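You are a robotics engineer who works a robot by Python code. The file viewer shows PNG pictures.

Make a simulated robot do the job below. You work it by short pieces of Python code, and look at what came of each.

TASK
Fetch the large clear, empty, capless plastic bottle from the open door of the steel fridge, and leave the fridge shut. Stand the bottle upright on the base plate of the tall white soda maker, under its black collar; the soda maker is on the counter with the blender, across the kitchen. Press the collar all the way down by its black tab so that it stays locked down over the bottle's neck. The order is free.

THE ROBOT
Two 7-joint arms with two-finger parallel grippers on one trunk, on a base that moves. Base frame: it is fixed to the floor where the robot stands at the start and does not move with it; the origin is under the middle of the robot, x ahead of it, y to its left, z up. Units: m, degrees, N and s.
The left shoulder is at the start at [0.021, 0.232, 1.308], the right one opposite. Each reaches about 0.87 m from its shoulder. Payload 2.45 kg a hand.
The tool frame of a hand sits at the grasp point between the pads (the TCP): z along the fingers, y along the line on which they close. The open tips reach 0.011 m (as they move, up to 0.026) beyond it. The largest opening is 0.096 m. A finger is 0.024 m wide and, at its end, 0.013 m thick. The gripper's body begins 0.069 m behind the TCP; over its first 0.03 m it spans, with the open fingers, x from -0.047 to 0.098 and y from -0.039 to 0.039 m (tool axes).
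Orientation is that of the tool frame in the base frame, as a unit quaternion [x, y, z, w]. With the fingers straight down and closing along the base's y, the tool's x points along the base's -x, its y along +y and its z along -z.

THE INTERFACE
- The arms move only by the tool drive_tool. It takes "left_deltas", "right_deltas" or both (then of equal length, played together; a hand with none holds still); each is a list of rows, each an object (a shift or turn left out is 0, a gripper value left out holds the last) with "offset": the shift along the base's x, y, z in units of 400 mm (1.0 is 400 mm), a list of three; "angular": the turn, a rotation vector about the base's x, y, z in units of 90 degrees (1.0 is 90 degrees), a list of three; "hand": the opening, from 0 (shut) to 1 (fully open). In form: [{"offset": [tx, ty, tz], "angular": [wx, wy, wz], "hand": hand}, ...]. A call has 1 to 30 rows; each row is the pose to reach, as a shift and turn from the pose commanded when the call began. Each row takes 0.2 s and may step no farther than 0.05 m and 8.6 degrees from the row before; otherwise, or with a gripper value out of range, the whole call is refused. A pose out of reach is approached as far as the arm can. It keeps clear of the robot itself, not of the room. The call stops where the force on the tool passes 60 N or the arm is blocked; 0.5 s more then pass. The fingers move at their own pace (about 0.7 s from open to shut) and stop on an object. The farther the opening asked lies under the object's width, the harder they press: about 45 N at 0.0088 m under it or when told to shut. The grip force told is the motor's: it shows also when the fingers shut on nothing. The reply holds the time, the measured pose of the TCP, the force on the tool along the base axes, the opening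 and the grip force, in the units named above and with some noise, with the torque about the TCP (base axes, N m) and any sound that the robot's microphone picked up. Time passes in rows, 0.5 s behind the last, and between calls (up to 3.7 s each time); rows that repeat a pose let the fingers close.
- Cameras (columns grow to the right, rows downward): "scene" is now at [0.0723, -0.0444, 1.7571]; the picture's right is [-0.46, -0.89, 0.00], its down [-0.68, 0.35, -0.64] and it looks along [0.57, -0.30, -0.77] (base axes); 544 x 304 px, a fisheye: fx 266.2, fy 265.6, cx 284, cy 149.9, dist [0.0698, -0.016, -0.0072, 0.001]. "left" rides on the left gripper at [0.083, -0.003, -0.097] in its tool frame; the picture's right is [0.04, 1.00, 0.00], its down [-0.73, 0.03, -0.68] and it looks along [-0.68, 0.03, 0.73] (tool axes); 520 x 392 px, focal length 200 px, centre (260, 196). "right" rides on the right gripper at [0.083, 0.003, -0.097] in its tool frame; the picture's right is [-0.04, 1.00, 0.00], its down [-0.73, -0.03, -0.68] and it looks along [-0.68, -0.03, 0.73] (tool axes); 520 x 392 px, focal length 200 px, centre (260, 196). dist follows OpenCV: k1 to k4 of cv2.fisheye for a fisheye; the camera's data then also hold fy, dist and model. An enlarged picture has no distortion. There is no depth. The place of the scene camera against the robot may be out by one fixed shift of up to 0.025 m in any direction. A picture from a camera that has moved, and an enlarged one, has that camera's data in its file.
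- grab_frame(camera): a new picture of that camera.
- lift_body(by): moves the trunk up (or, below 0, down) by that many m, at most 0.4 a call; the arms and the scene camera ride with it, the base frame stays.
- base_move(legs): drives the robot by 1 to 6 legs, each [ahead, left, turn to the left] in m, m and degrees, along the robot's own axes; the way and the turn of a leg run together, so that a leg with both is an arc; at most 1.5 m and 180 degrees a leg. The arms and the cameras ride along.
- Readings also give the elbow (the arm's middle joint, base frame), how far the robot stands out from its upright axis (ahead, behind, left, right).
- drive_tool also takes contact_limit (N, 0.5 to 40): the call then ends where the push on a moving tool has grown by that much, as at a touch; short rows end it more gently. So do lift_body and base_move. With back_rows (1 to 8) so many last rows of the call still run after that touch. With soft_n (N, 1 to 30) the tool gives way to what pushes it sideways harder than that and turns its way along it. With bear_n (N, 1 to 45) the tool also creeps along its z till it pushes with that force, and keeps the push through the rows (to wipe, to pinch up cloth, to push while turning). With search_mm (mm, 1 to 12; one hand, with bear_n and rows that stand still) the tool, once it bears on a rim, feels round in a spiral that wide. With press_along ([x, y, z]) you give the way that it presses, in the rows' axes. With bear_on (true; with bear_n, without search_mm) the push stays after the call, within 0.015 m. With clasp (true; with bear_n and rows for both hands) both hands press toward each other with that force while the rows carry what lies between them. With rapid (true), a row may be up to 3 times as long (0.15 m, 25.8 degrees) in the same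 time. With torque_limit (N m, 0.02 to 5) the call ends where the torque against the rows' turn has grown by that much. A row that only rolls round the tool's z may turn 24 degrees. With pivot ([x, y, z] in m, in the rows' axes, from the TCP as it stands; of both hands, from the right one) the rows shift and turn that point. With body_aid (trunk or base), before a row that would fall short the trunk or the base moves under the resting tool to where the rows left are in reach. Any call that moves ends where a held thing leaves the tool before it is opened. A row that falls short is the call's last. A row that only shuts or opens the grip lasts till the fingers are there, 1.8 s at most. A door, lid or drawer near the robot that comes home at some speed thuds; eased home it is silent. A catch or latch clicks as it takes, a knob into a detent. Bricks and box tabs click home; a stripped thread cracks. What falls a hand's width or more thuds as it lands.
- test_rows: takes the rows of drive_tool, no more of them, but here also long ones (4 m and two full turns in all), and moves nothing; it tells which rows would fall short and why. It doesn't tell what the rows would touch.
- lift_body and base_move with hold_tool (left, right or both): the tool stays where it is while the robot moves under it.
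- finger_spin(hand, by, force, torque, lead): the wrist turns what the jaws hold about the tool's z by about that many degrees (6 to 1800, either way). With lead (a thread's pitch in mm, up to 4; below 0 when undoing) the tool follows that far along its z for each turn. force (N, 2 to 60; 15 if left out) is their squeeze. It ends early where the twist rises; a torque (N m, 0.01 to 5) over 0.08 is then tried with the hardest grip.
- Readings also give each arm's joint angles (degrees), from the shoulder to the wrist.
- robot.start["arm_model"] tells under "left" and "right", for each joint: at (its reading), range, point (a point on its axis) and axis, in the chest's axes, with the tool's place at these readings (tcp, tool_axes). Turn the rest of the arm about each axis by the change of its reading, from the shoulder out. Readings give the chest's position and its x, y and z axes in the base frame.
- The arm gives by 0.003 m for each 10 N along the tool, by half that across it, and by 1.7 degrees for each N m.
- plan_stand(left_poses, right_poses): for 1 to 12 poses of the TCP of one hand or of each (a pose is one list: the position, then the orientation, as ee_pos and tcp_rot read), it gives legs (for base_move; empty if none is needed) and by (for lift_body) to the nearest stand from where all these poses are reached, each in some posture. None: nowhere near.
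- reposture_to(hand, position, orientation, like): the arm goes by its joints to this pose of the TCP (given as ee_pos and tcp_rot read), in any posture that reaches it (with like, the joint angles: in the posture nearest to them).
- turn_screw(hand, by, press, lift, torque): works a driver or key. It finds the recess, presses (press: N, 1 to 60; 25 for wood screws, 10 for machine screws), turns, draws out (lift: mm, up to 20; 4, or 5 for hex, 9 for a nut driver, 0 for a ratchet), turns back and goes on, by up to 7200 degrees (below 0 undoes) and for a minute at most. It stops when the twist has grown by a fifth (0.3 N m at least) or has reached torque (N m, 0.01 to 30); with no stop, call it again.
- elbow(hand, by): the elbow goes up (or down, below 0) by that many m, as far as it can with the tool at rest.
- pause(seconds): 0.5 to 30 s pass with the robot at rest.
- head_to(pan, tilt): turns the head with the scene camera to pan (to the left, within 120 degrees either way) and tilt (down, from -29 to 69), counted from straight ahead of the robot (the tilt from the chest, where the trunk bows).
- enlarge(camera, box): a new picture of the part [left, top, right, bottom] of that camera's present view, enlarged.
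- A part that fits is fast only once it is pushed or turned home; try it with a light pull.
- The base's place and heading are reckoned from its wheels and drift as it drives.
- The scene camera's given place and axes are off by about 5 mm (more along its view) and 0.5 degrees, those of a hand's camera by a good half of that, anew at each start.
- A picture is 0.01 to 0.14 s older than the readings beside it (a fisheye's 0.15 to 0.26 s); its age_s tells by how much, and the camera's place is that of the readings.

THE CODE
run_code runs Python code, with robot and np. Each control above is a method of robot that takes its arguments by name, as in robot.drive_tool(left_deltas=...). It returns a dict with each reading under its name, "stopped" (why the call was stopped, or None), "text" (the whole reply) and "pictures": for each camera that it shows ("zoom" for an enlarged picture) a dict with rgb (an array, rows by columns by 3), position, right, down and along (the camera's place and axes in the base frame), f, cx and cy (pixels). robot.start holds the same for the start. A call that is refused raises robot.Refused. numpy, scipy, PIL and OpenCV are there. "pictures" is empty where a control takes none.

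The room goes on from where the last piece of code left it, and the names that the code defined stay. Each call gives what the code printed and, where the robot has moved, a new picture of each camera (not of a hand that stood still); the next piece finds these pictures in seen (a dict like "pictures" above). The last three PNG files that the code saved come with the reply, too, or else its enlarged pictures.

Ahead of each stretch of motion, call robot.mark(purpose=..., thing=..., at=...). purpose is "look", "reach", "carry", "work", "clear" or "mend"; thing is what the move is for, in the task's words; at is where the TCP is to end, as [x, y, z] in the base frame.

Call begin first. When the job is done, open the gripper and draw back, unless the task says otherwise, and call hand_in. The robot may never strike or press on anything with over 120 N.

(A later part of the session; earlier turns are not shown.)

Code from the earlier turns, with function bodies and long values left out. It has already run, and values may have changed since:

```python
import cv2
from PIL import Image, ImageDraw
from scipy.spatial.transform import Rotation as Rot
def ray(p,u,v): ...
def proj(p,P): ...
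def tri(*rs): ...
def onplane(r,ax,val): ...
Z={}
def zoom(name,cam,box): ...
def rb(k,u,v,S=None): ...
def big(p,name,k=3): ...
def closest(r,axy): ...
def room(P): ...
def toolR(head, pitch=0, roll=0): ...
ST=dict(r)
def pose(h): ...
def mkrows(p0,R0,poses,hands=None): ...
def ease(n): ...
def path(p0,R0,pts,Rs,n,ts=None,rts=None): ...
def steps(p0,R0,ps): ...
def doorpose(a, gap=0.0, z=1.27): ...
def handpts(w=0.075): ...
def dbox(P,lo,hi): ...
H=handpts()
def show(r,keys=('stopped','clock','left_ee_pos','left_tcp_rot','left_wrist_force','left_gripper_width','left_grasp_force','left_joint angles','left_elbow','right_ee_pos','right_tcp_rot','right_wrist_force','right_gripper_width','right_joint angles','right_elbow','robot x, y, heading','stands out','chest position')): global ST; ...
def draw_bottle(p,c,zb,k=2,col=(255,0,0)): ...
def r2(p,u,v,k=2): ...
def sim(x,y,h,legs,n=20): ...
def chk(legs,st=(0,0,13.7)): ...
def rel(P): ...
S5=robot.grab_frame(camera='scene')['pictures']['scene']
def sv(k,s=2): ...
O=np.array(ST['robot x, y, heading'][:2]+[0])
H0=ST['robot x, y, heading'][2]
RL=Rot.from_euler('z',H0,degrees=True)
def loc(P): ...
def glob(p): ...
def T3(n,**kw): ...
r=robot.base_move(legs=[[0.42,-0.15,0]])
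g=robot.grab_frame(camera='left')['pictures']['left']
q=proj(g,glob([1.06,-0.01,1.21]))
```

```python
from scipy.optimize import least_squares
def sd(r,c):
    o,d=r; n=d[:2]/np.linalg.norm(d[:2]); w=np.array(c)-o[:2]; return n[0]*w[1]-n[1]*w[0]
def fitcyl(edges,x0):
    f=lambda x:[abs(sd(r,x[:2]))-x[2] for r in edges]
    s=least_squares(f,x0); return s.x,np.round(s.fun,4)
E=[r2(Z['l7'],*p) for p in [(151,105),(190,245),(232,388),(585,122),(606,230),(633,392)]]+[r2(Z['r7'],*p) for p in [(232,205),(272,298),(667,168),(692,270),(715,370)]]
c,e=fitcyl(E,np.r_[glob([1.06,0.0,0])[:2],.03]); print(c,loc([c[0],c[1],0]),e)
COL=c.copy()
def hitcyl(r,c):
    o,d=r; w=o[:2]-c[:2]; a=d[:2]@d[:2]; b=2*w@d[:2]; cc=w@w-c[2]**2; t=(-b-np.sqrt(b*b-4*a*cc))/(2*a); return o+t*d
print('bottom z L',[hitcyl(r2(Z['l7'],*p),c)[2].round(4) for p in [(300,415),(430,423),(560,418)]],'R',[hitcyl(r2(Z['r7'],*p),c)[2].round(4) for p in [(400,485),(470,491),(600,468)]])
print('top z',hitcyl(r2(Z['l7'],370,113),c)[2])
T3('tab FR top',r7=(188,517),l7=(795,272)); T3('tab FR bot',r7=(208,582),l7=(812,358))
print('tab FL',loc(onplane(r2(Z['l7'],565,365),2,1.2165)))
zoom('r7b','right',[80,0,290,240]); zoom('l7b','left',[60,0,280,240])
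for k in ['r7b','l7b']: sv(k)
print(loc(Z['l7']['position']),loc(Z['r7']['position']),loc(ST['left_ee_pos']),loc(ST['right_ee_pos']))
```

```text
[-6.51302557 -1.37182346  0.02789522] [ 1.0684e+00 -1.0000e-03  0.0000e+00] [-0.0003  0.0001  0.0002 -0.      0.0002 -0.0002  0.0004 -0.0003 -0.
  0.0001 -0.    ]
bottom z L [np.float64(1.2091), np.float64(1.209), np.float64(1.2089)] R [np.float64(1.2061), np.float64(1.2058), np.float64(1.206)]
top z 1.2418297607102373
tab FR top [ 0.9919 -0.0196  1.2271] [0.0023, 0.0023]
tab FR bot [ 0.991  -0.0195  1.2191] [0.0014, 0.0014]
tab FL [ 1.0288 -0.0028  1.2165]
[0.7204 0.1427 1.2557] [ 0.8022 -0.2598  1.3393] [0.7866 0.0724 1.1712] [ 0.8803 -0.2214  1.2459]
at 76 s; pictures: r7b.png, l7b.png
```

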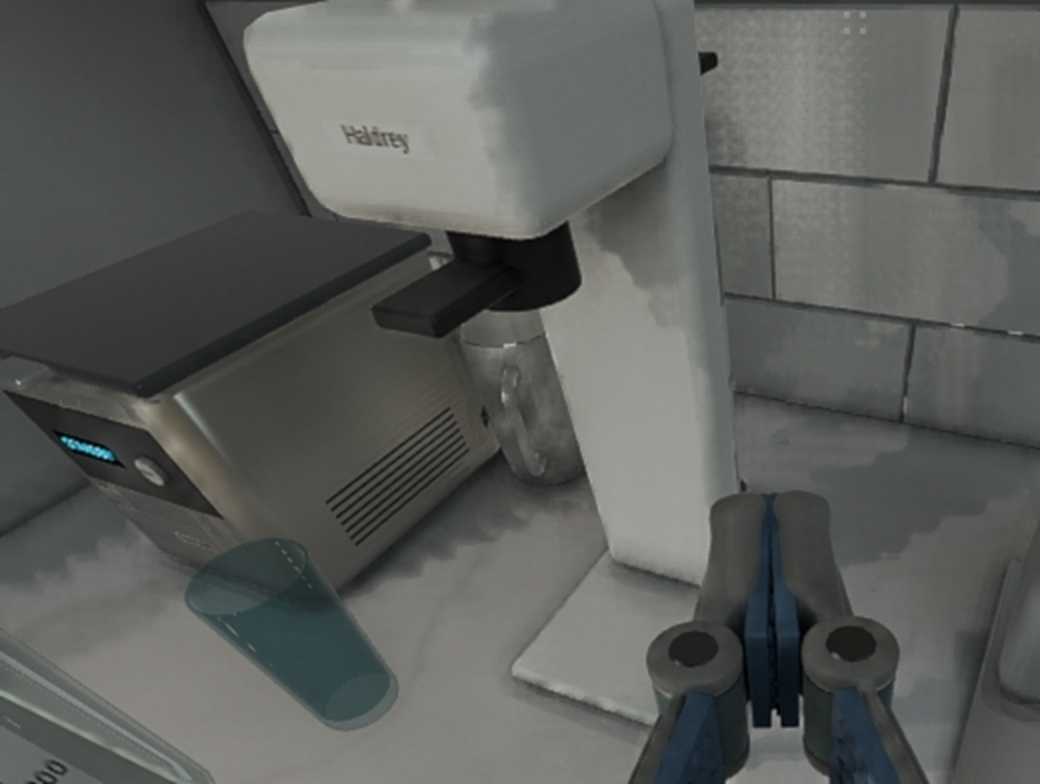

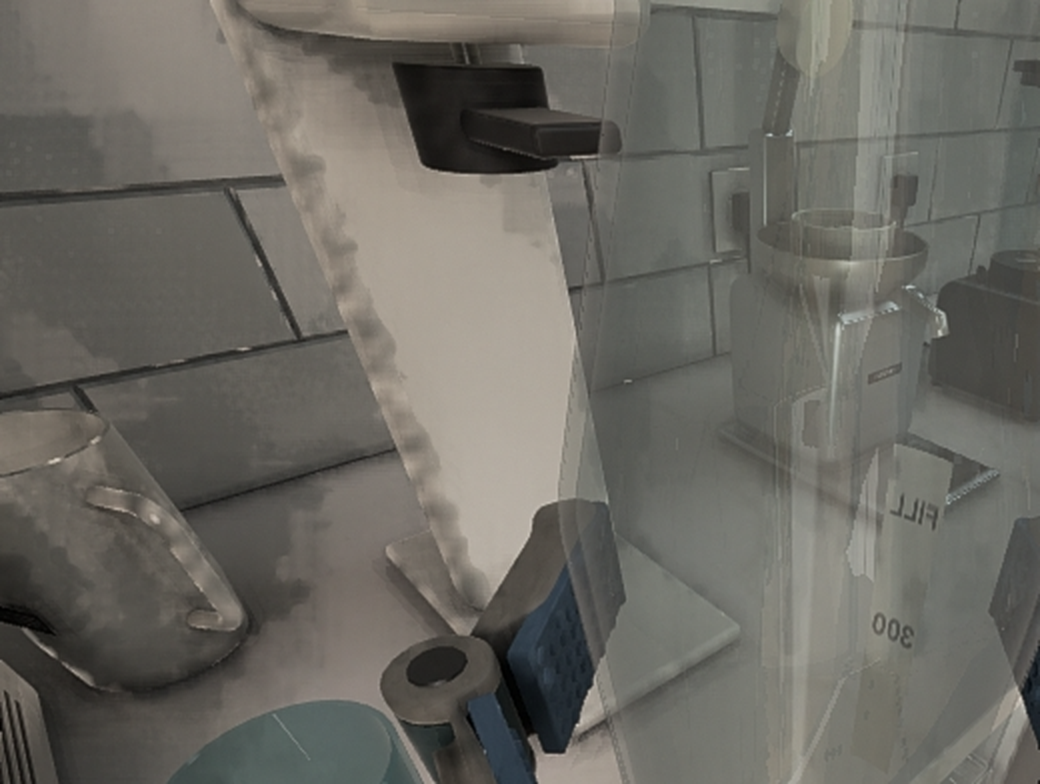

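```python
def LR(head,pitch=0): return toolR(H0+head,pitch)
p0,R0=pose('left')
RP=LR(-6); zp=RP.as_matrix()[:,2]
TGT=np.array([COL[0],COL[1],1.071])
P=path(p0,R0,[TGT-0.17*zp+[0,0,0.022],TGT-0.10*zp+[0,0,0.002],TGT],[RP,RP],22,rts=[0,0.6,1])
print(steps(p0,R0,P)); print(np.array([loc(p) for p,_ in P]).round(3))
t=robot.test_rows(left_deltas=mkrows(p0,R0,P))['text']; print(t)
print('tumbler clearance',min(np.linalg.norm((R.apply(H)+p)[:,:2]-glob([.94,.18,0])[:2],axis=1).min() for p,R in P)-.038)
if 'every row' in t:
    robot.mark(purpose='carry',thing='bottle',at=[COL[0],COL[1],1.056])
    r=robot.drive_tool(left_deltas=mkrows(p0,R0,P)); show(r); CL=P[-1]
    zoom('s8','scene',[255,125,335,215]); zoom('r8','right',[140,60,250,150]); zoom('l8','left',[130,0,390,290])
    for k in ['s8','r8','l8']: sv(k)
```

```text
(np.float64(0.0188), np.float64(3.6))
[[ 7.880e-01  7.100e-02  1.170e+00]
 [ 7.920e-01  6.800e-02  1.166e+00]
 [ 7.990e-01  6.200e-02  1.159e+00]
 [ 8.090e-01  5.500e-02  1.149e+00]
 [ 8.220e-01  4.700e-02  1.138e+00]
 [ 8.350e-01  4.000e-02  1.128e+00]
 [ 8.500e-01  3.300e-02  1.119e+00]
 [ 8.640e-01  2.700e-02  1.110e+00]
 [ 8.790e-01  2.200e-02  1.102e+00]
 [ 8.940e-01  1.800e-02  1.095e+00]
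 [ 9.100e-01  1.500e-02  1.088e+00]
 [ 9.270e-01  1.300e-02  1.082e+00]
 [ 9.450e-01  1.100e-02  1.077e+00]
 [ 9.630e-01  1.000e-02  1.073e+00]
 [ 9.810e-01  8.000e-03  1.072e+00]
 [ 9.990e-01  6.000e-03  1.072e+00]
 [ 1.017e+00  4.000e-03  1.072e+00]
 [ 1.035e+00  2.000e-03  1.071e+00]
 [ 1.050e+00  1.000e-03  1.071e+00]
 [ 1.060e+00 -0.000e+00  1.071e+00]
 [ 1.066e+00 -1.000e-03  1.071e+00]
 [ 1.068e+00 -1.000e-03  1.071e+00]]
every row is in reach
tumbler clearance 0.053705572921527105
clock: 81.1
left_ee_pos: [-6.5123, -1.3701, 1.0712]
left_tcp_rot: [0.121, 0.697, 0.119, -0.697]
left_wrist_force: [0.0, 0.0, -1.2]
left_torque: [-0.01, 0.0, -0.01]
left_gripper_width: 0.0805
left_grasp_force: 25.7
left_joint angles: [30.5, 24.5, -44.0, 94.5, 141.8, 36.5, 72.9]
left_elbow: [-6.1178, -1.6883, 1.0436]
right_ee_pos: [-6.2767, -1.1986, 1.245]
right_tcp_rot: [-0.073, 0.746, -0.064, -0.659]
right_wrist_force: [0.2, 0.9, 0.4]
right_torque: [-0.03, 0.01, 0.01]
right_gripper_width: 0.0
right_grasp_force: 36.5
right_joint angles: [53.1, 46.9, -58.9, 144.3, 3.2, -69.2, -115.5]
right_elbow: [-5.9703, -0.8774, 1.1671]
left joints allow a turn about the tool's z of: [320.0, -150.0]
trunk travel left (down, up): [-0.475, 0.092]
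robot x, y, heading: [-5.8467, -1.3802, 167.8]
stands out: [0.681, 0.301, 0.435, 0.542]
chest position: [-5.8475, -1.3814, 1.3074]
chest axes: [[-0.9765, 0.2156, -0.0076], [-0.2156, -0.9765, 0.0004], [-0.0073, 0.002, 1.0]]
head pan, tilt: [13.0, 43.9]
at 81 s; pictures: scene, left, s8.png, r8.png, l8.png
```

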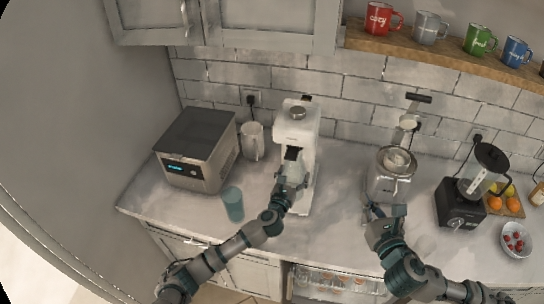

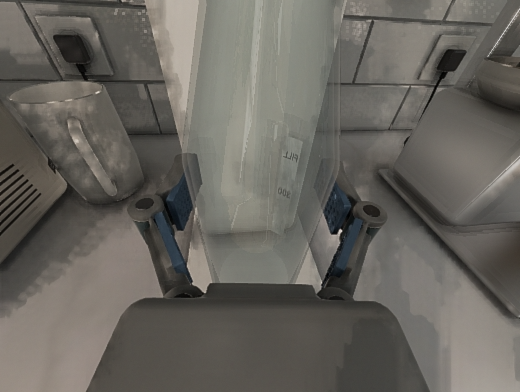

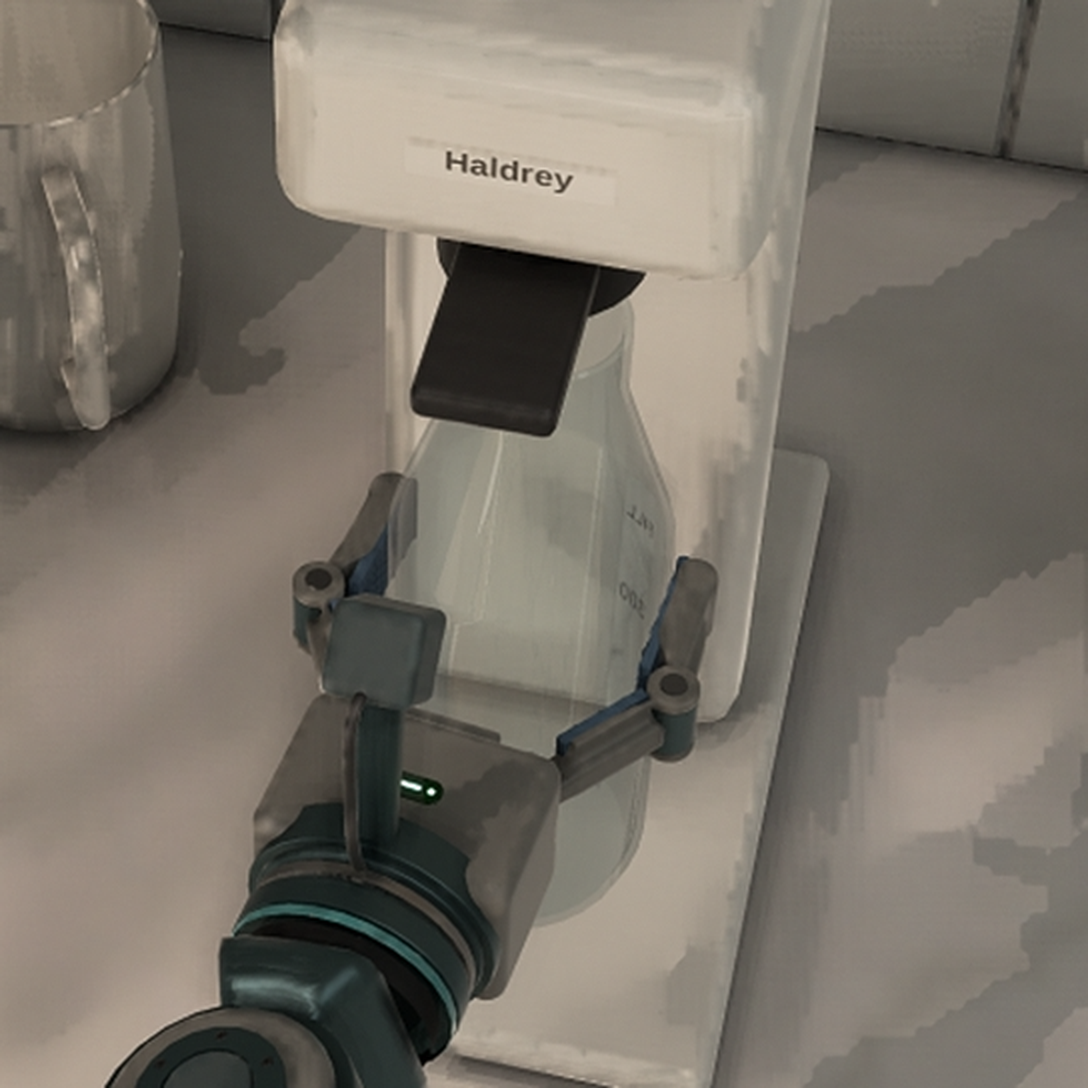

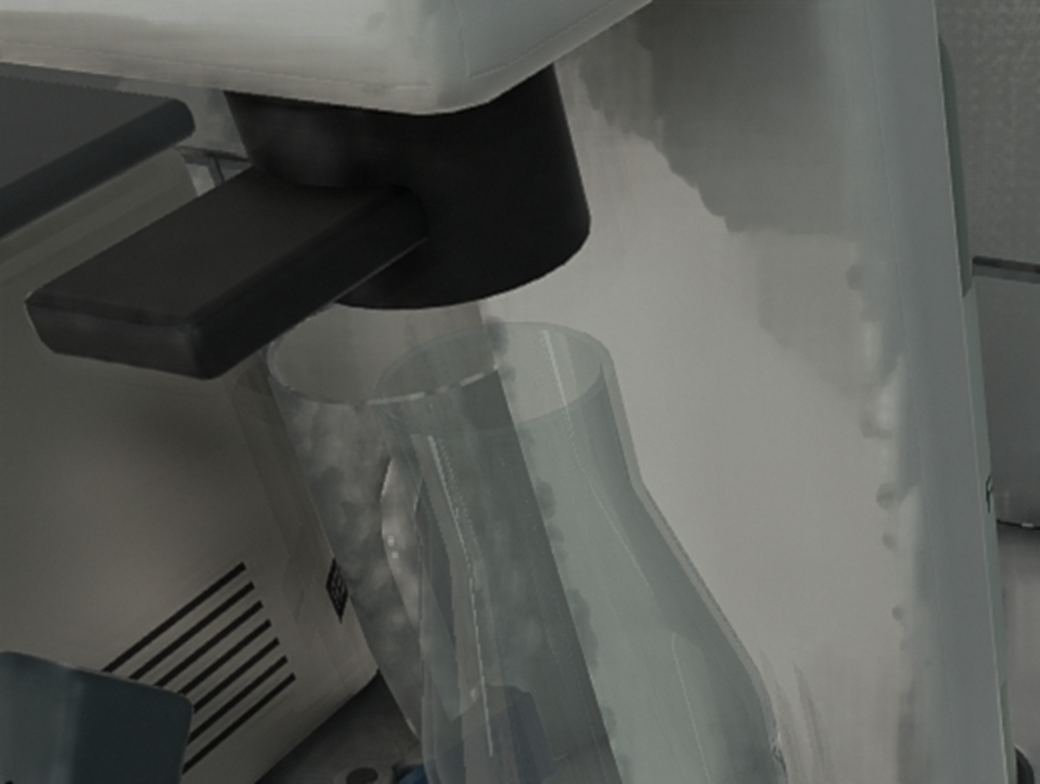

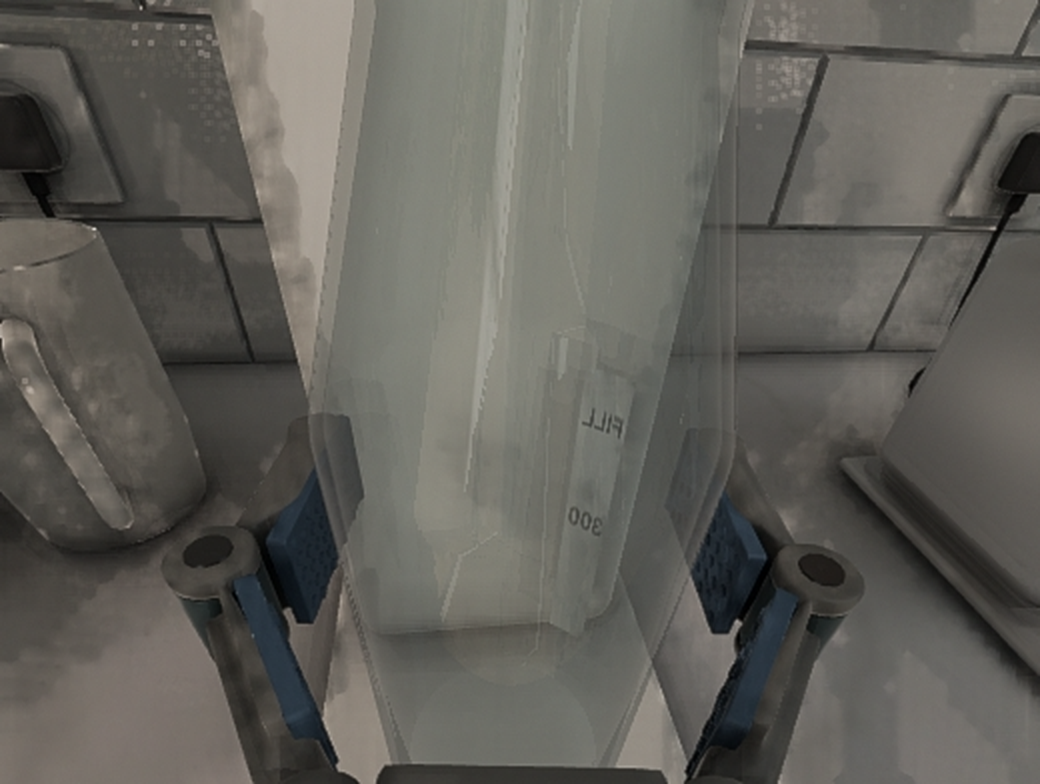

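```python
def mid(k,Ls,Rs,c=COL):
    a=np.mean([sd(r2(Z[k],*p),c[:2]) for p in Ls]); b=np.mean([sd(r2(Z[k],*p),c[:2]) for p in Rs]); return round((a+b)/2,4),round((b-a)/2,4)
print('R collar',mid('r8',[(226,93),(251,165)],[(554,66),(589,215)]))
print('R neck',mid('r8',[(376,392)],[(612,360),(640,482)]))
print('S collar',mid('s8',[(438,245)],[(645,272)]), 'S neck right',sd(r2(Z['s8'],633,320),COL[:2]),sd(r2(Z['s8'],630,380),COL[:2]))
print('S body',mid('s8',[(389,520)],[(677,535),(641,830)]))
print('L body',mid('l8',[(310,430),(378,700)],[(734,450),(648,715)]))
print('mouth z',closest(r2(Z['r8'],494,376),COL[:2]))
zoom('s9','scene',[275,138,315,178]); zoom('r9','right',[160,80,225,130])
for k in ['s9','r9']:
    im=cv2.resize(Z[k]['rgb'],None,fx=2,fy=2,interpolation=cv2.INTER_CUBIC).astype(float)
    lo,hi=(90,200) if k=='s9' else (40,150)
    Image.fromarray(np.clip((im-lo)/(hi-lo)*255,0,255).astype(np.uint8)).save(k+'.png')
```

```text
R collar (np.float64(-0.0003), np.float64(0.0281))
R neck (np.float64(0.0019), np.float64(0.0232))
S collar (np.float64(0.0126), np.float64(0.0263)) S neck right 0.03666616218088095 0.03694526138885877
S body (np.float64(0.0122), np.float64(0.0389))
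L body (np.float64(0.0018), np.float64(0.0414))
mouth z (0.0017, 1.182)
at 81 s; pictures: s9.png, r9.png
```

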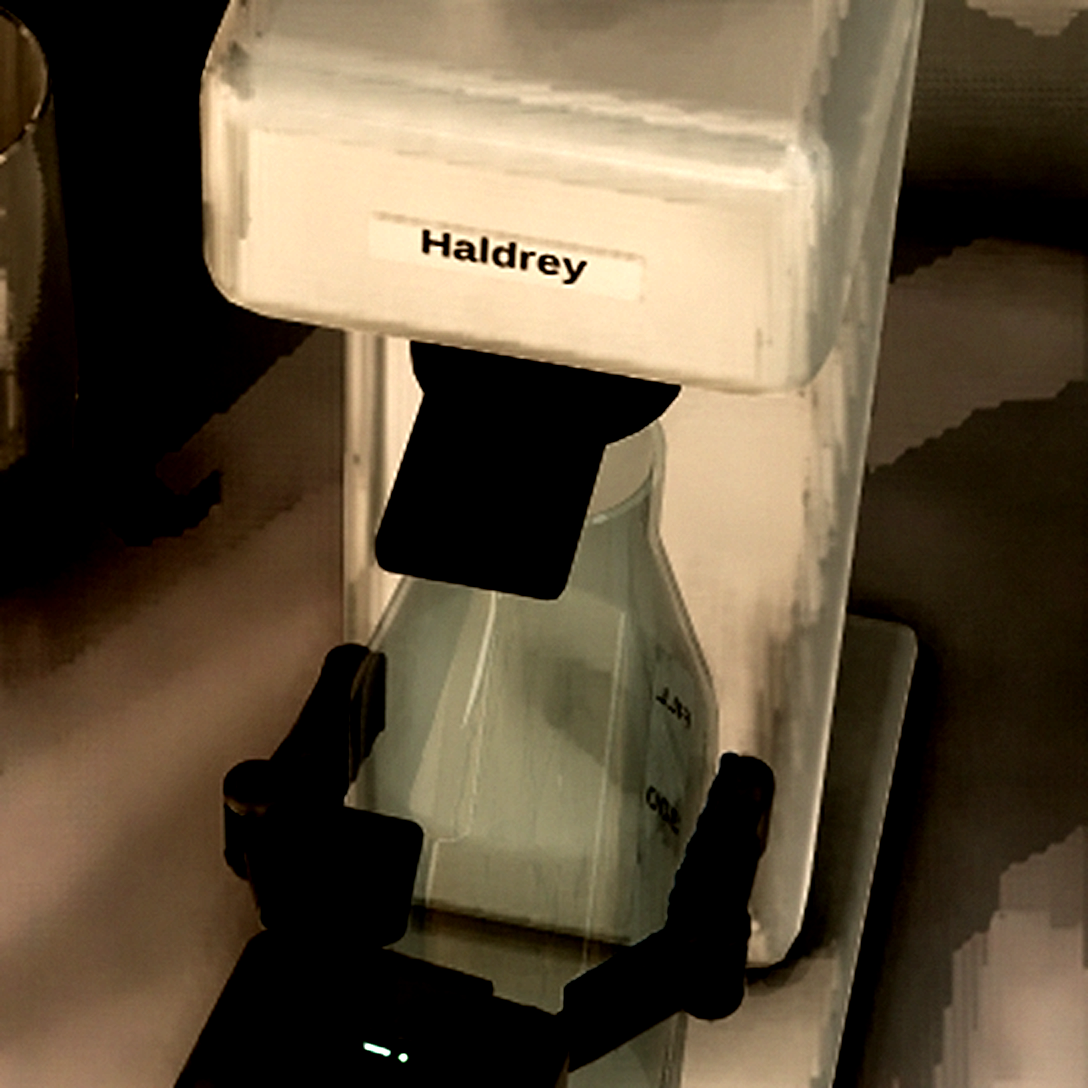

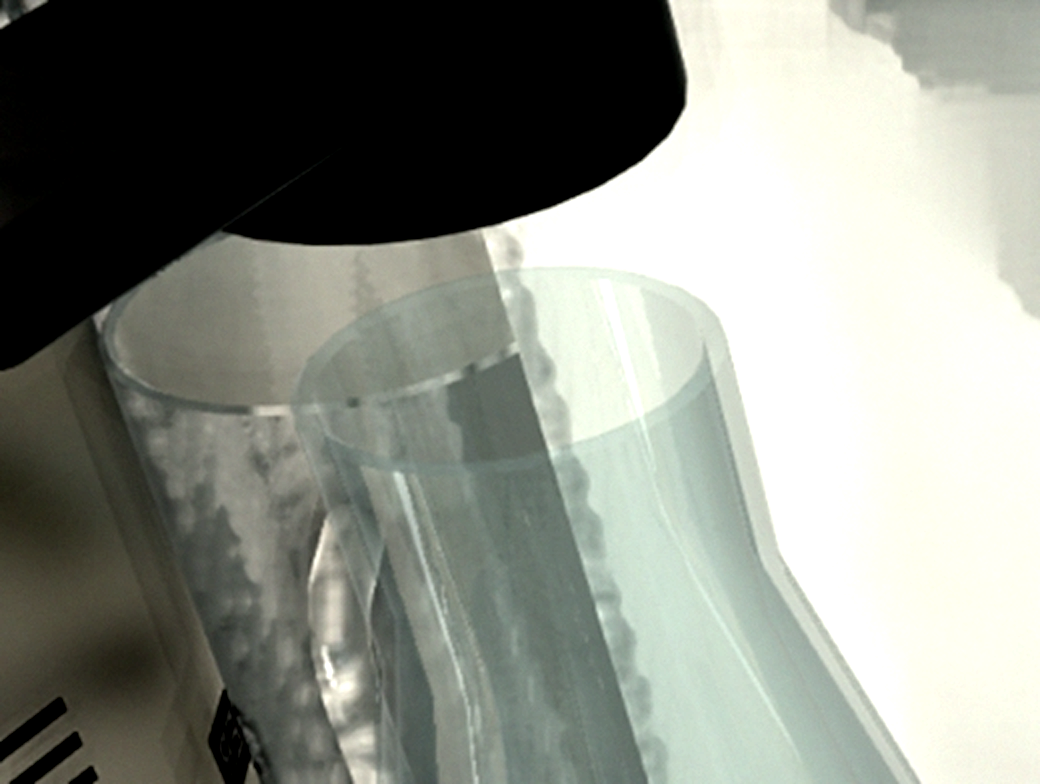

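```python
p0,R0=CL
cor=RL.apply([-0.0013,0.0017,0])
dz=[.004,.008,.011,.013,.015,.017,.019,.021,.023,.025]
P=[(p0+cor*min(1,(i+1)/2)-[0,0,d],R0) for i,d in enumerate(dz)]
r=robot.drive_tool(left_deltas=mkrows(p0,R0,P),contact_limit=4); show(r)
zoom('r10','right',[150,65,240,140]); zoom('s10','scene',[270,138,320,188])
for k in ['r10','s10']: sv(k)
```

```text
clock: 82.6
left_ee_pos: [-6.5118, -1.3723, 1.0607]
left_tcp_rot: [0.12, 0.697, 0.118, -0.697]
left_wrist_force: [-0.6, 0.1, -1.3]
left_torque: [0.02, -0.03, 0.03]
left_gripper_width: 0.0805
left_grasp_force: 24.9
left_joint angles: [29.5, 24.1, -43.4, 93.5, 139.9, 35.3, 74.1]
left_elbow: [-6.113, -1.685, 1.0349]
right_ee_pos: [-6.2765, -1.1986, 1.245]
right_tcp_rot: [-0.074, 0.746, -0.065, -0.659]
right_wrist_force: [-0.3, -0.7, -0.1]
right_torque: [0.02, 0.0, -0.04]
right_gripper_width: 0.0
right_grasp_force: 35.5
right_joint angles: [53.1, 46.9, -58.9, 144.3, 3.2, -69.2, -115.5]
right_elbow: [-5.9705, -0.8791, 1.1671]
left joints allow a turn about the tool's z of: [320.0, -150.0]
trunk travel left (down, up): [-0.475, 0.092]
robot x, y, heading: [-5.8466, -1.3803, 167.8]
stands out: [0.68, 0.301, 0.433, 0.542]
chest position: [-5.8471, -1.3815, 1.3074]
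chest axes: [[-0.9765, 0.2156, -0.0073], [-0.2156, -0.9765, 0.0004], [-0.0071, 0.002, 1.0]]
head pan, tilt: [13.0, 43.9]
stopped in row 5 (left hand): the force on the tool changed by as much as was asked; the commanded pose now lies on the row's line, as far along as the tool got
at 83 s; pictures: scene, left, r10.png, s10.png
```

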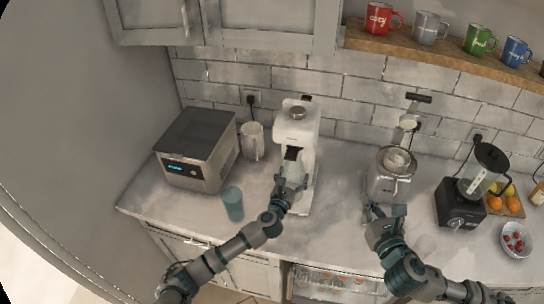

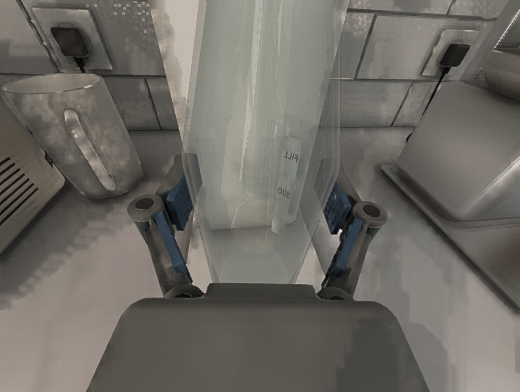

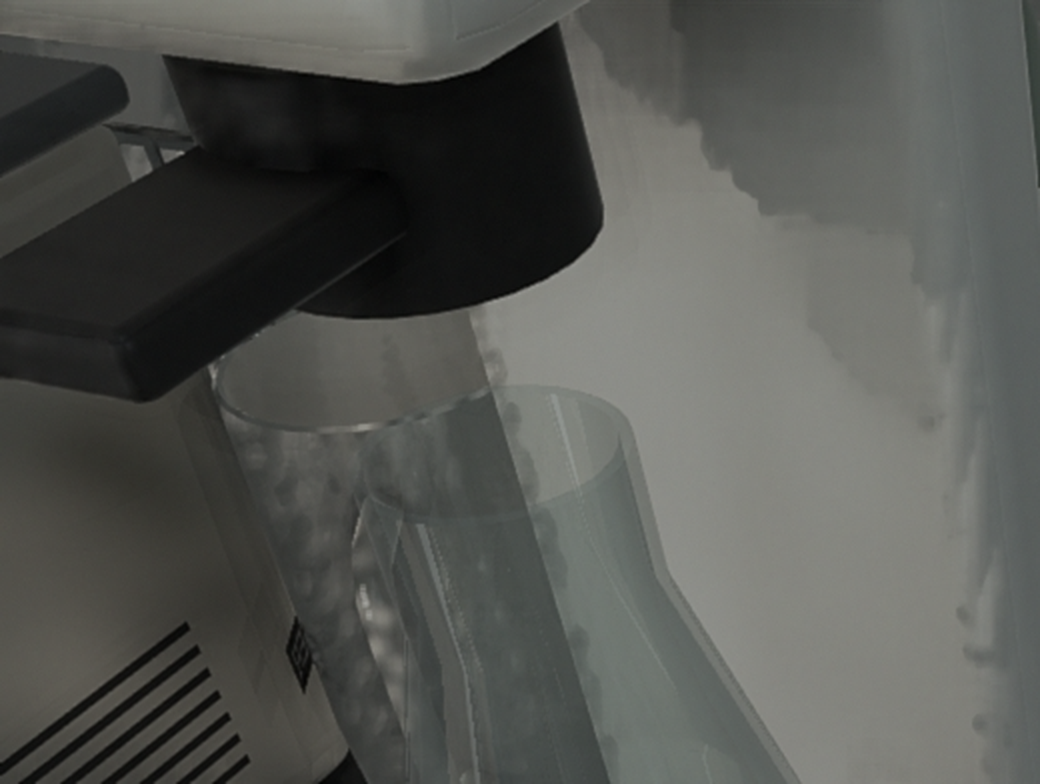

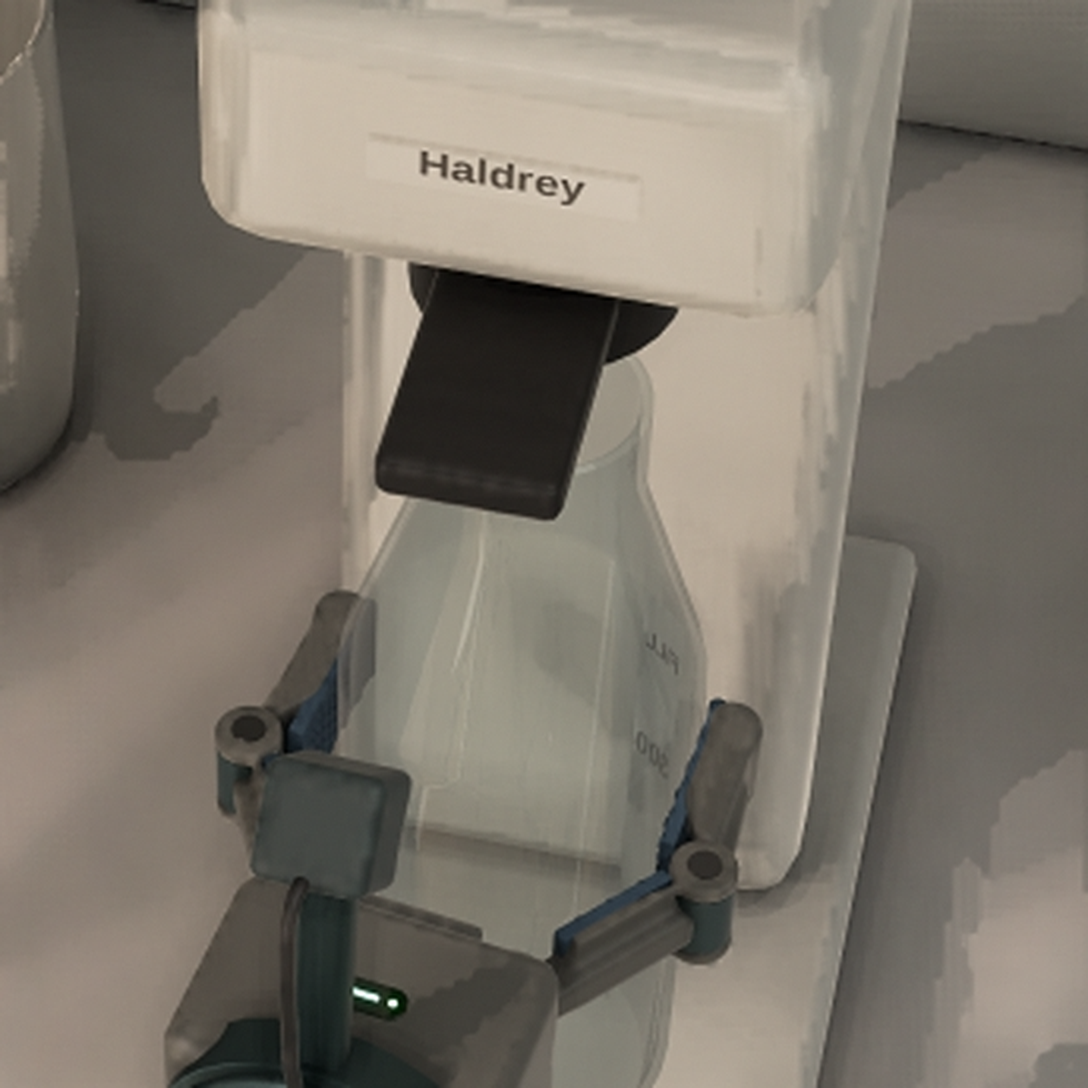

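```python
print('R collar',mid('r10',[(164,58),(195,145)],[(559,25),(603,205)]))
print('R neck',mid('r10',[(352,480)],[(636,432),(668,570)]))
print('S collar left',sd(r2(Z['s10'],409,268),COL[:2]),'neck right',sd(r2(Z['s10'],653,400),COL[:2]))
print('mouth z',closest(r2(Z['r10'],494,452),COL[:2]))
# head front and tab geometry
T3('logo',r7b=(376,137),s7=(592,446))
for u,v in [(345,217),(440,228),(510,237)]: print('head bottom front edge',[loc(onplane(r2(Z['r7b'],u,v),2,z)) for z in (1.25,1.255)])
print('tab top corners',[loc(onplane(r2(Z['r8'],u,v),2,1.2265)) for u,v in [(30,298),(190,328),(252,168),(405,187)]])
print('head bottom from left',[closest(r2(Z['l7'],u,v),glob([1.03,0,0])[:2]) for u,v in [(600,47),(800,55)]])
```

```text
R collar (np.float64(-0.0005), np.float64(0.0282))
R neck (np.float64(0.0), np.float64(0.0239))
S collar left -0.014326471568753838 neck right 0.03482883203095598
mouth z (-0.0, 1.173)
logo [ 1.0162 -0.0101  1.2863] [0.0089, 0.0089]
head bottom front edge [array([1.0141, 0.0357, 1.25  ]), array([1.0022, 0.0191, 1.255 ])]
head bottom front edge [array([ 1.0166, -0.0148,  1.25  ]), array([ 1.0046, -0.0285,  1.255 ])]
head bottom front edge [array([ 1.0175, -0.0495,  1.25  ]), array([ 1.0054, -0.0613,  1.255 ])]
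tab top corners [array([0.9913, 0.0137, 1.2265]), array([ 0.9916, -0.0196,  1.2265]), array([1.0461, 0.0168, 1.2265]), array([ 1.0479, -0.0159,  1.2265])]
head bottom from left [(0.015, 1.249), (0.0397, 1.25)]
at 83 s; pictures: none, as the robot has not moved
```

```python
p0,R0=pose('left')
dn=p0-[0,0,0.0007]
END=glob([0.77,0.13,1.12])
Q=path(dn,R0,[dn-0.07*zp,dn-0.14*zp+[0,0,0.004],glob([0.85,0.045,1.09]),END],[R0,LR(-28)],17,rts=[0,0.4,1])
P=[(dn,R0)]*3+Q
print(steps(p0,R0,P),'tumbler',min(np.linalg.norm((R.apply(H)+p)[:,:2]-glob([.94,.18,0])[:2],axis=1).min() for p,R in P)-.038)
t=robot.test_rows(left_deltas=mkrows(p0,R0,P))['text']; print(t)
if 'every row' in t:
    robot.mark(purpose='clear',thing='bottle',at=END.tolist())
    r=robot.drive_tool(left_deltas=mkrows(p0,R0,P,[1]*len(P))); show(r); CL=P[-1]
    zoom('r11','right',[150,65,240,140]); zoom('s11','scene',[255,135,335,222]); zoom('l11','left',[120,0,360,190])
    for k in ['r11','s11','l11']: sv(k)
```

```text
(np.float64(0.0265), np.float64(2.72)) tumbler 0.044942062061025474
every row is in reach
clock: 87.5
left_ee_pos: [-6.255, -1.5712, 1.1213]
left_tcp_rot: [0.251, 0.662, 0.253, -0.659]
left_wrist_force: [-0.1, 0.0, -0.1]
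left_torque: [0.02, 0.01, 0.02]
left_gripper_width: 0.0957
left_grasp_force: 0.1
left_joint angles: [-52.8, 63.7, 17.4, 140.5, 91.5, 13.5, 139.3]
left_elbow: [-5.8859, -1.9334, 1.2007]
right_ee_pos: [-6.2767, -1.2008, 1.2463]
right_tcp_rot: [-0.073, 0.747, -0.063, -0.658]
right_wrist_force: [0.2, 0.5, 0.4]
right_torque: [0.0, -0.01, 0.01]
right_gripper_width: 0.0
right_grasp_force: 36.3
right_joint angles: [53.1, 46.9, -59.0, 144.0, 3.3, -68.9, -115.5]
right_elbow: [-5.9704, -0.8786, 1.1683]
left joints allow a turn about the tool's z of: [360.0, -100.0]
trunk travel left (down, up): [-0.475, 0.092]
robot x, y, heading: [-5.8466, -1.3802, 167.8]
stands out: [0.493, 0.302, 0.627, 0.54]
chest position: [-5.8448, -1.3849, 1.3063]
chest axes: [[-0.9765, 0.2155, -0.0059], [-0.2155, -0.9765, -0.001], [-0.006, 0.0003, 1.0]]
head pan, tilt: [13.0, 43.9]
at 87 s; pictures: scene, left, r11.png, s11.png, l11.png
```

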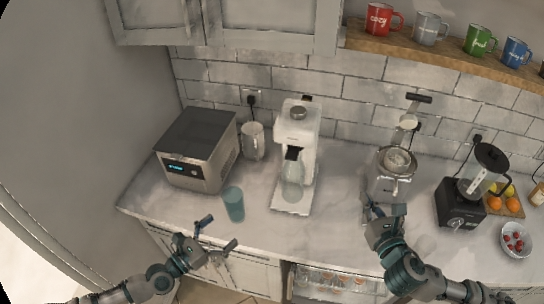

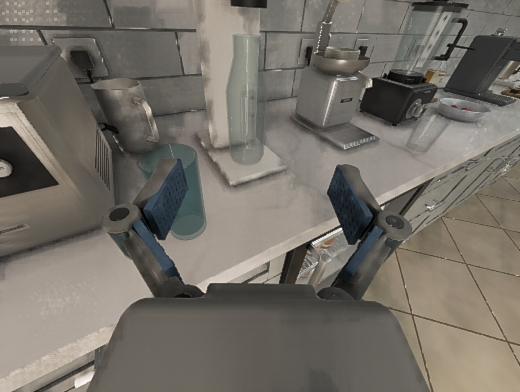

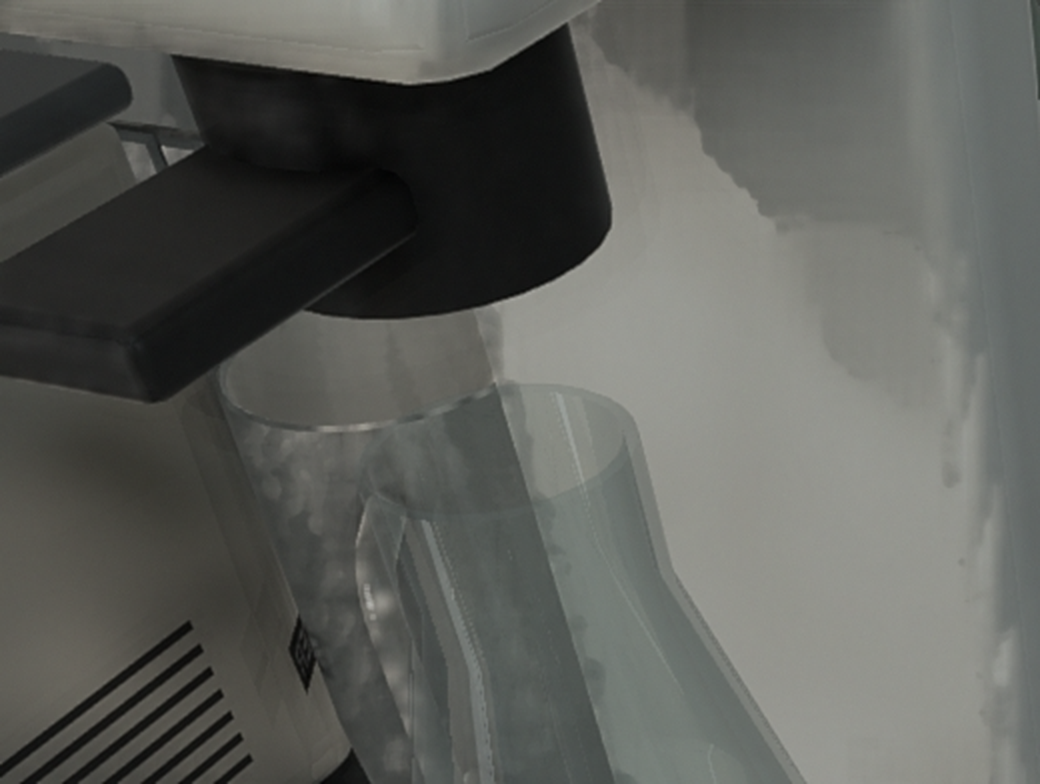

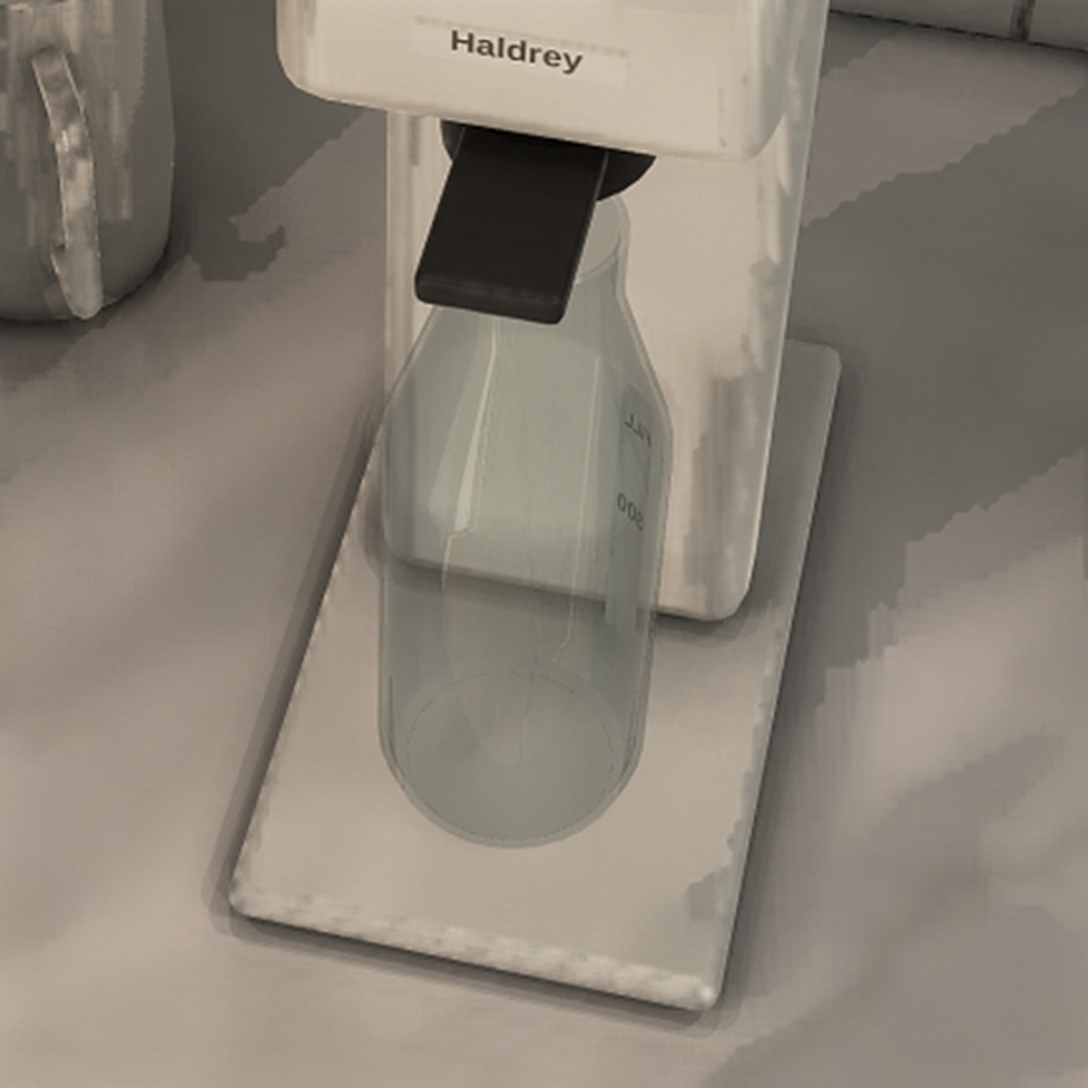

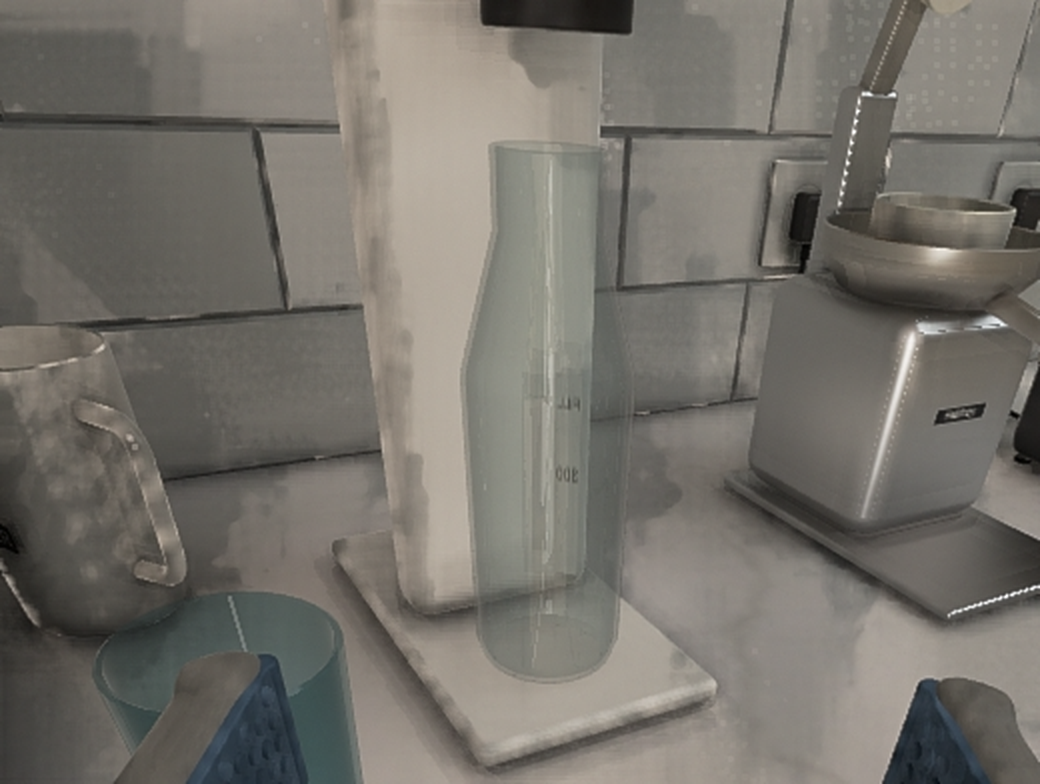

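```python
a=mid('l11',[(481,15)],[(633,25)]); b=mid('l11',[(461,380),(477,630)],[(634,385),(619,635)]); print('L collar',a,'L body',b)
c_=mid('r11',[(173,57),(204,145)],[(568,25),(611,205)]); d_=mid('r11',[(356,480)],[(641,430),(673,568)]); print('R collar',c_,'R neck',d_)
p0,R0=pose('right')
RQ=LR(10,12); zq=RQ.as_matrix()[:,2]
HOV=glob([0.968,-0.0075,1.251])
P=path(p0,R0,[glob([0.905,-0.07,1.255]),glob([0.94,-0.018,1.253]),HOV],[RQ,RQ],16,rts=[0,0.85,1])
t=robot.test_rows(right_deltas=mkrows(p0,R0,P))['text']; print(t,steps(p0,R0,P))
print(robot.test_rows(right_deltas=mkrows(p0,R0,[P[-1],(glob([0.99,-0.005,1.16]),RQ)]))['text'])
if 'every row' in t and abs(a[0]-b[0])<0.002 and abs(c_[0]-d_[0])<0.002:
    robot.mark(purpose='reach',thing='black tab',at=HOV.tolist())
    r=robot.drive_tool(right_deltas=mkrows(p0,R0,P)); show(r); CR=P[-1]
    zoom('r12','right',[180,70,340,200]); zoom('s12','scene',[270,130,320,180]); zoom('l12','left',[200,0,320,90])
    for k in ['r12','s12','l12']: sv(k)
```

```text
L collar (np.float64(0.0013), np.float64(0.028)) L body (np.float64(-0.0024), np.float64(0.0408))
R collar (np.float64(-0.0003), np.float64(0.0282)) R neck (np.float64(-0.0003), np.float64(0.0241))
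every row is in reach (np.float64(0.0207), np.float64(1.42))
every row is in reach
at 87 s; pictures: scene
```

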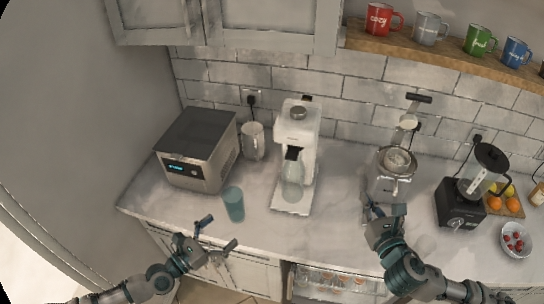

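```python
zoom('l12','left',[210,0,290,60])
im=cv2.resize(Z['l12']['rgb'],None,fx=2,fy=2,interpolation=cv2.INTER_CUBIC).astype(float)
Image.fromarray(np.clip((im-50)/(190-50)*255,0,255).astype(np.uint8)).save('l12.png')
zoom('s12','scene',[275,140,315,180]); sv('s12')
```

```text
at 87 s; pictures: l12.png, s12.png
```

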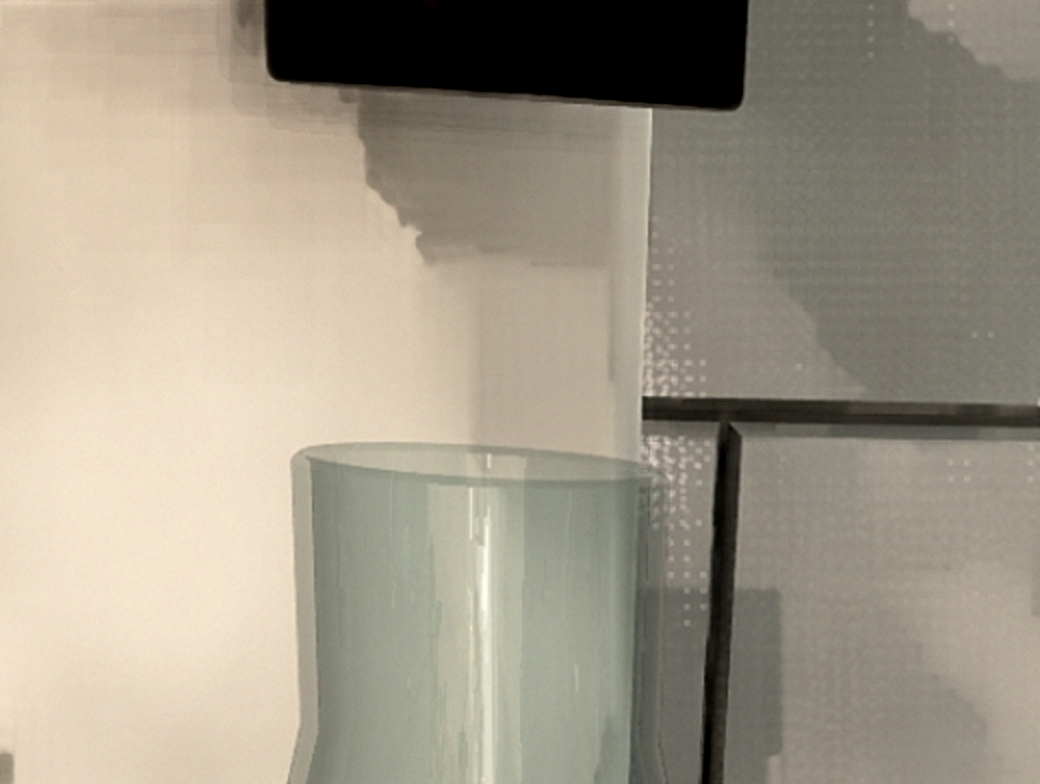

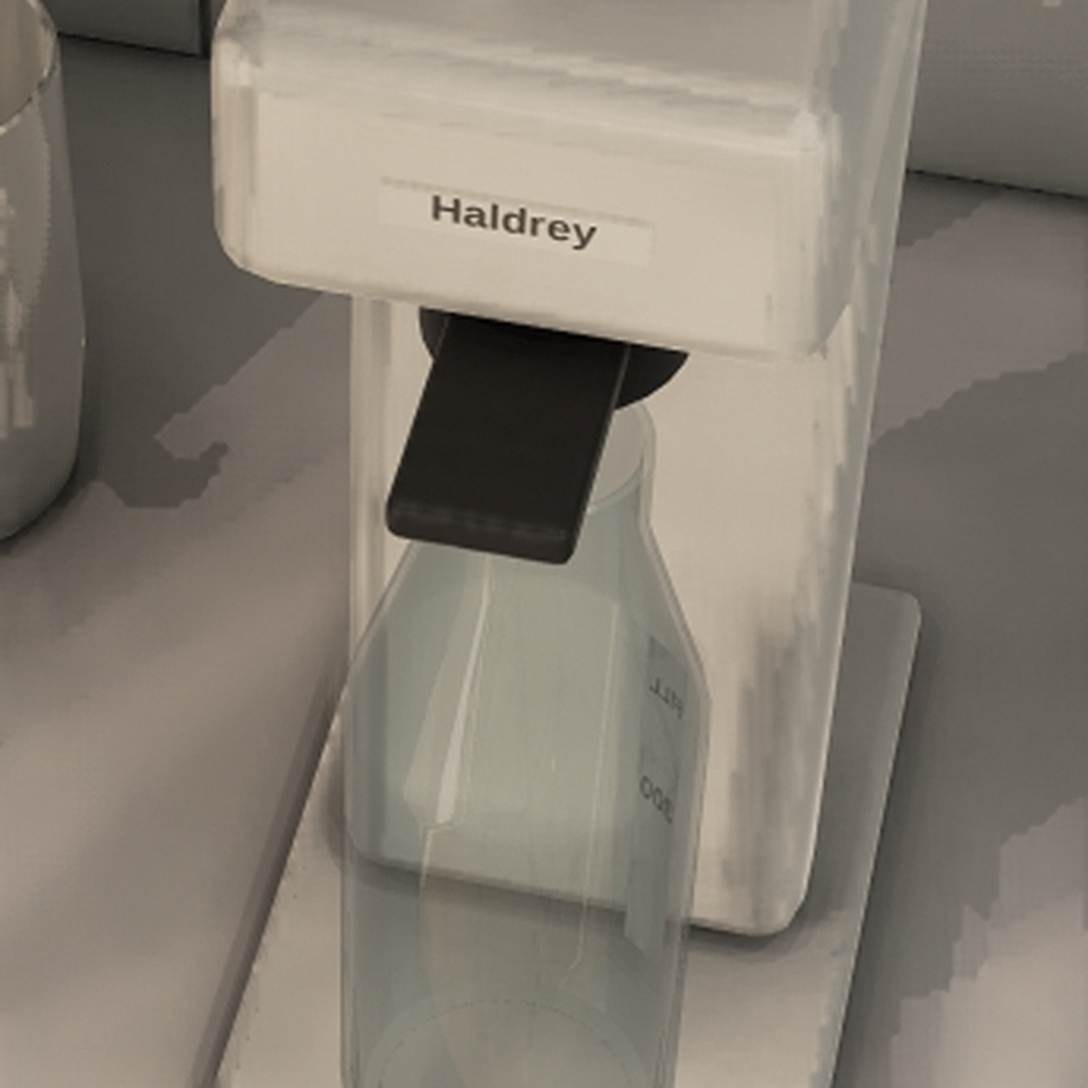

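```python
a=mid('l12',[(265,10),(267,65)],[(748,10),(744,95)]); b=mid('l12',[(291,470),(299,718)],[(669,490),(659,735)]); print('L collar',a,'L neck',b)
def rightdir(k):
    d=loc([COL[0],COL[1],0])[:2]-loc(Z[k]['position'])[:2]; d/=np.linalg.norm(d); return np.array([d[1],-d[0]])
print(np.linalg.solve([rightdir('l12'),rightdir('r11')],[b[0]-a[0],d_[0]-c_[0]]))
print('S',sd(r2(Z['s12'],419,312),COL[:2]),sd(r2(Z['s12'],657,445),COL[:2]),mid('s12',[(341,700)],[(709,700)]))
print('collar bottom z',hitcyl(r2(Z['l12'],500,93),COL)[2],'mouth',closest(r2(Z['l12'],480,466),COL[:2]))
```

```text
L collar (np.float64(0.0013), np.float64(0.0279)) L neck (np.float64(-0.0018), np.float64(0.024))
[0.00236322 0.00230481]
S -0.01443995448514055 0.033715232617045066 (np.float64(0.0091), np.float64(0.0394))
collar bottom z 1.2077152599347374 mouth (-0.0019, 1.173)
at 87 s; pictures: none, as the robot has not moved
```

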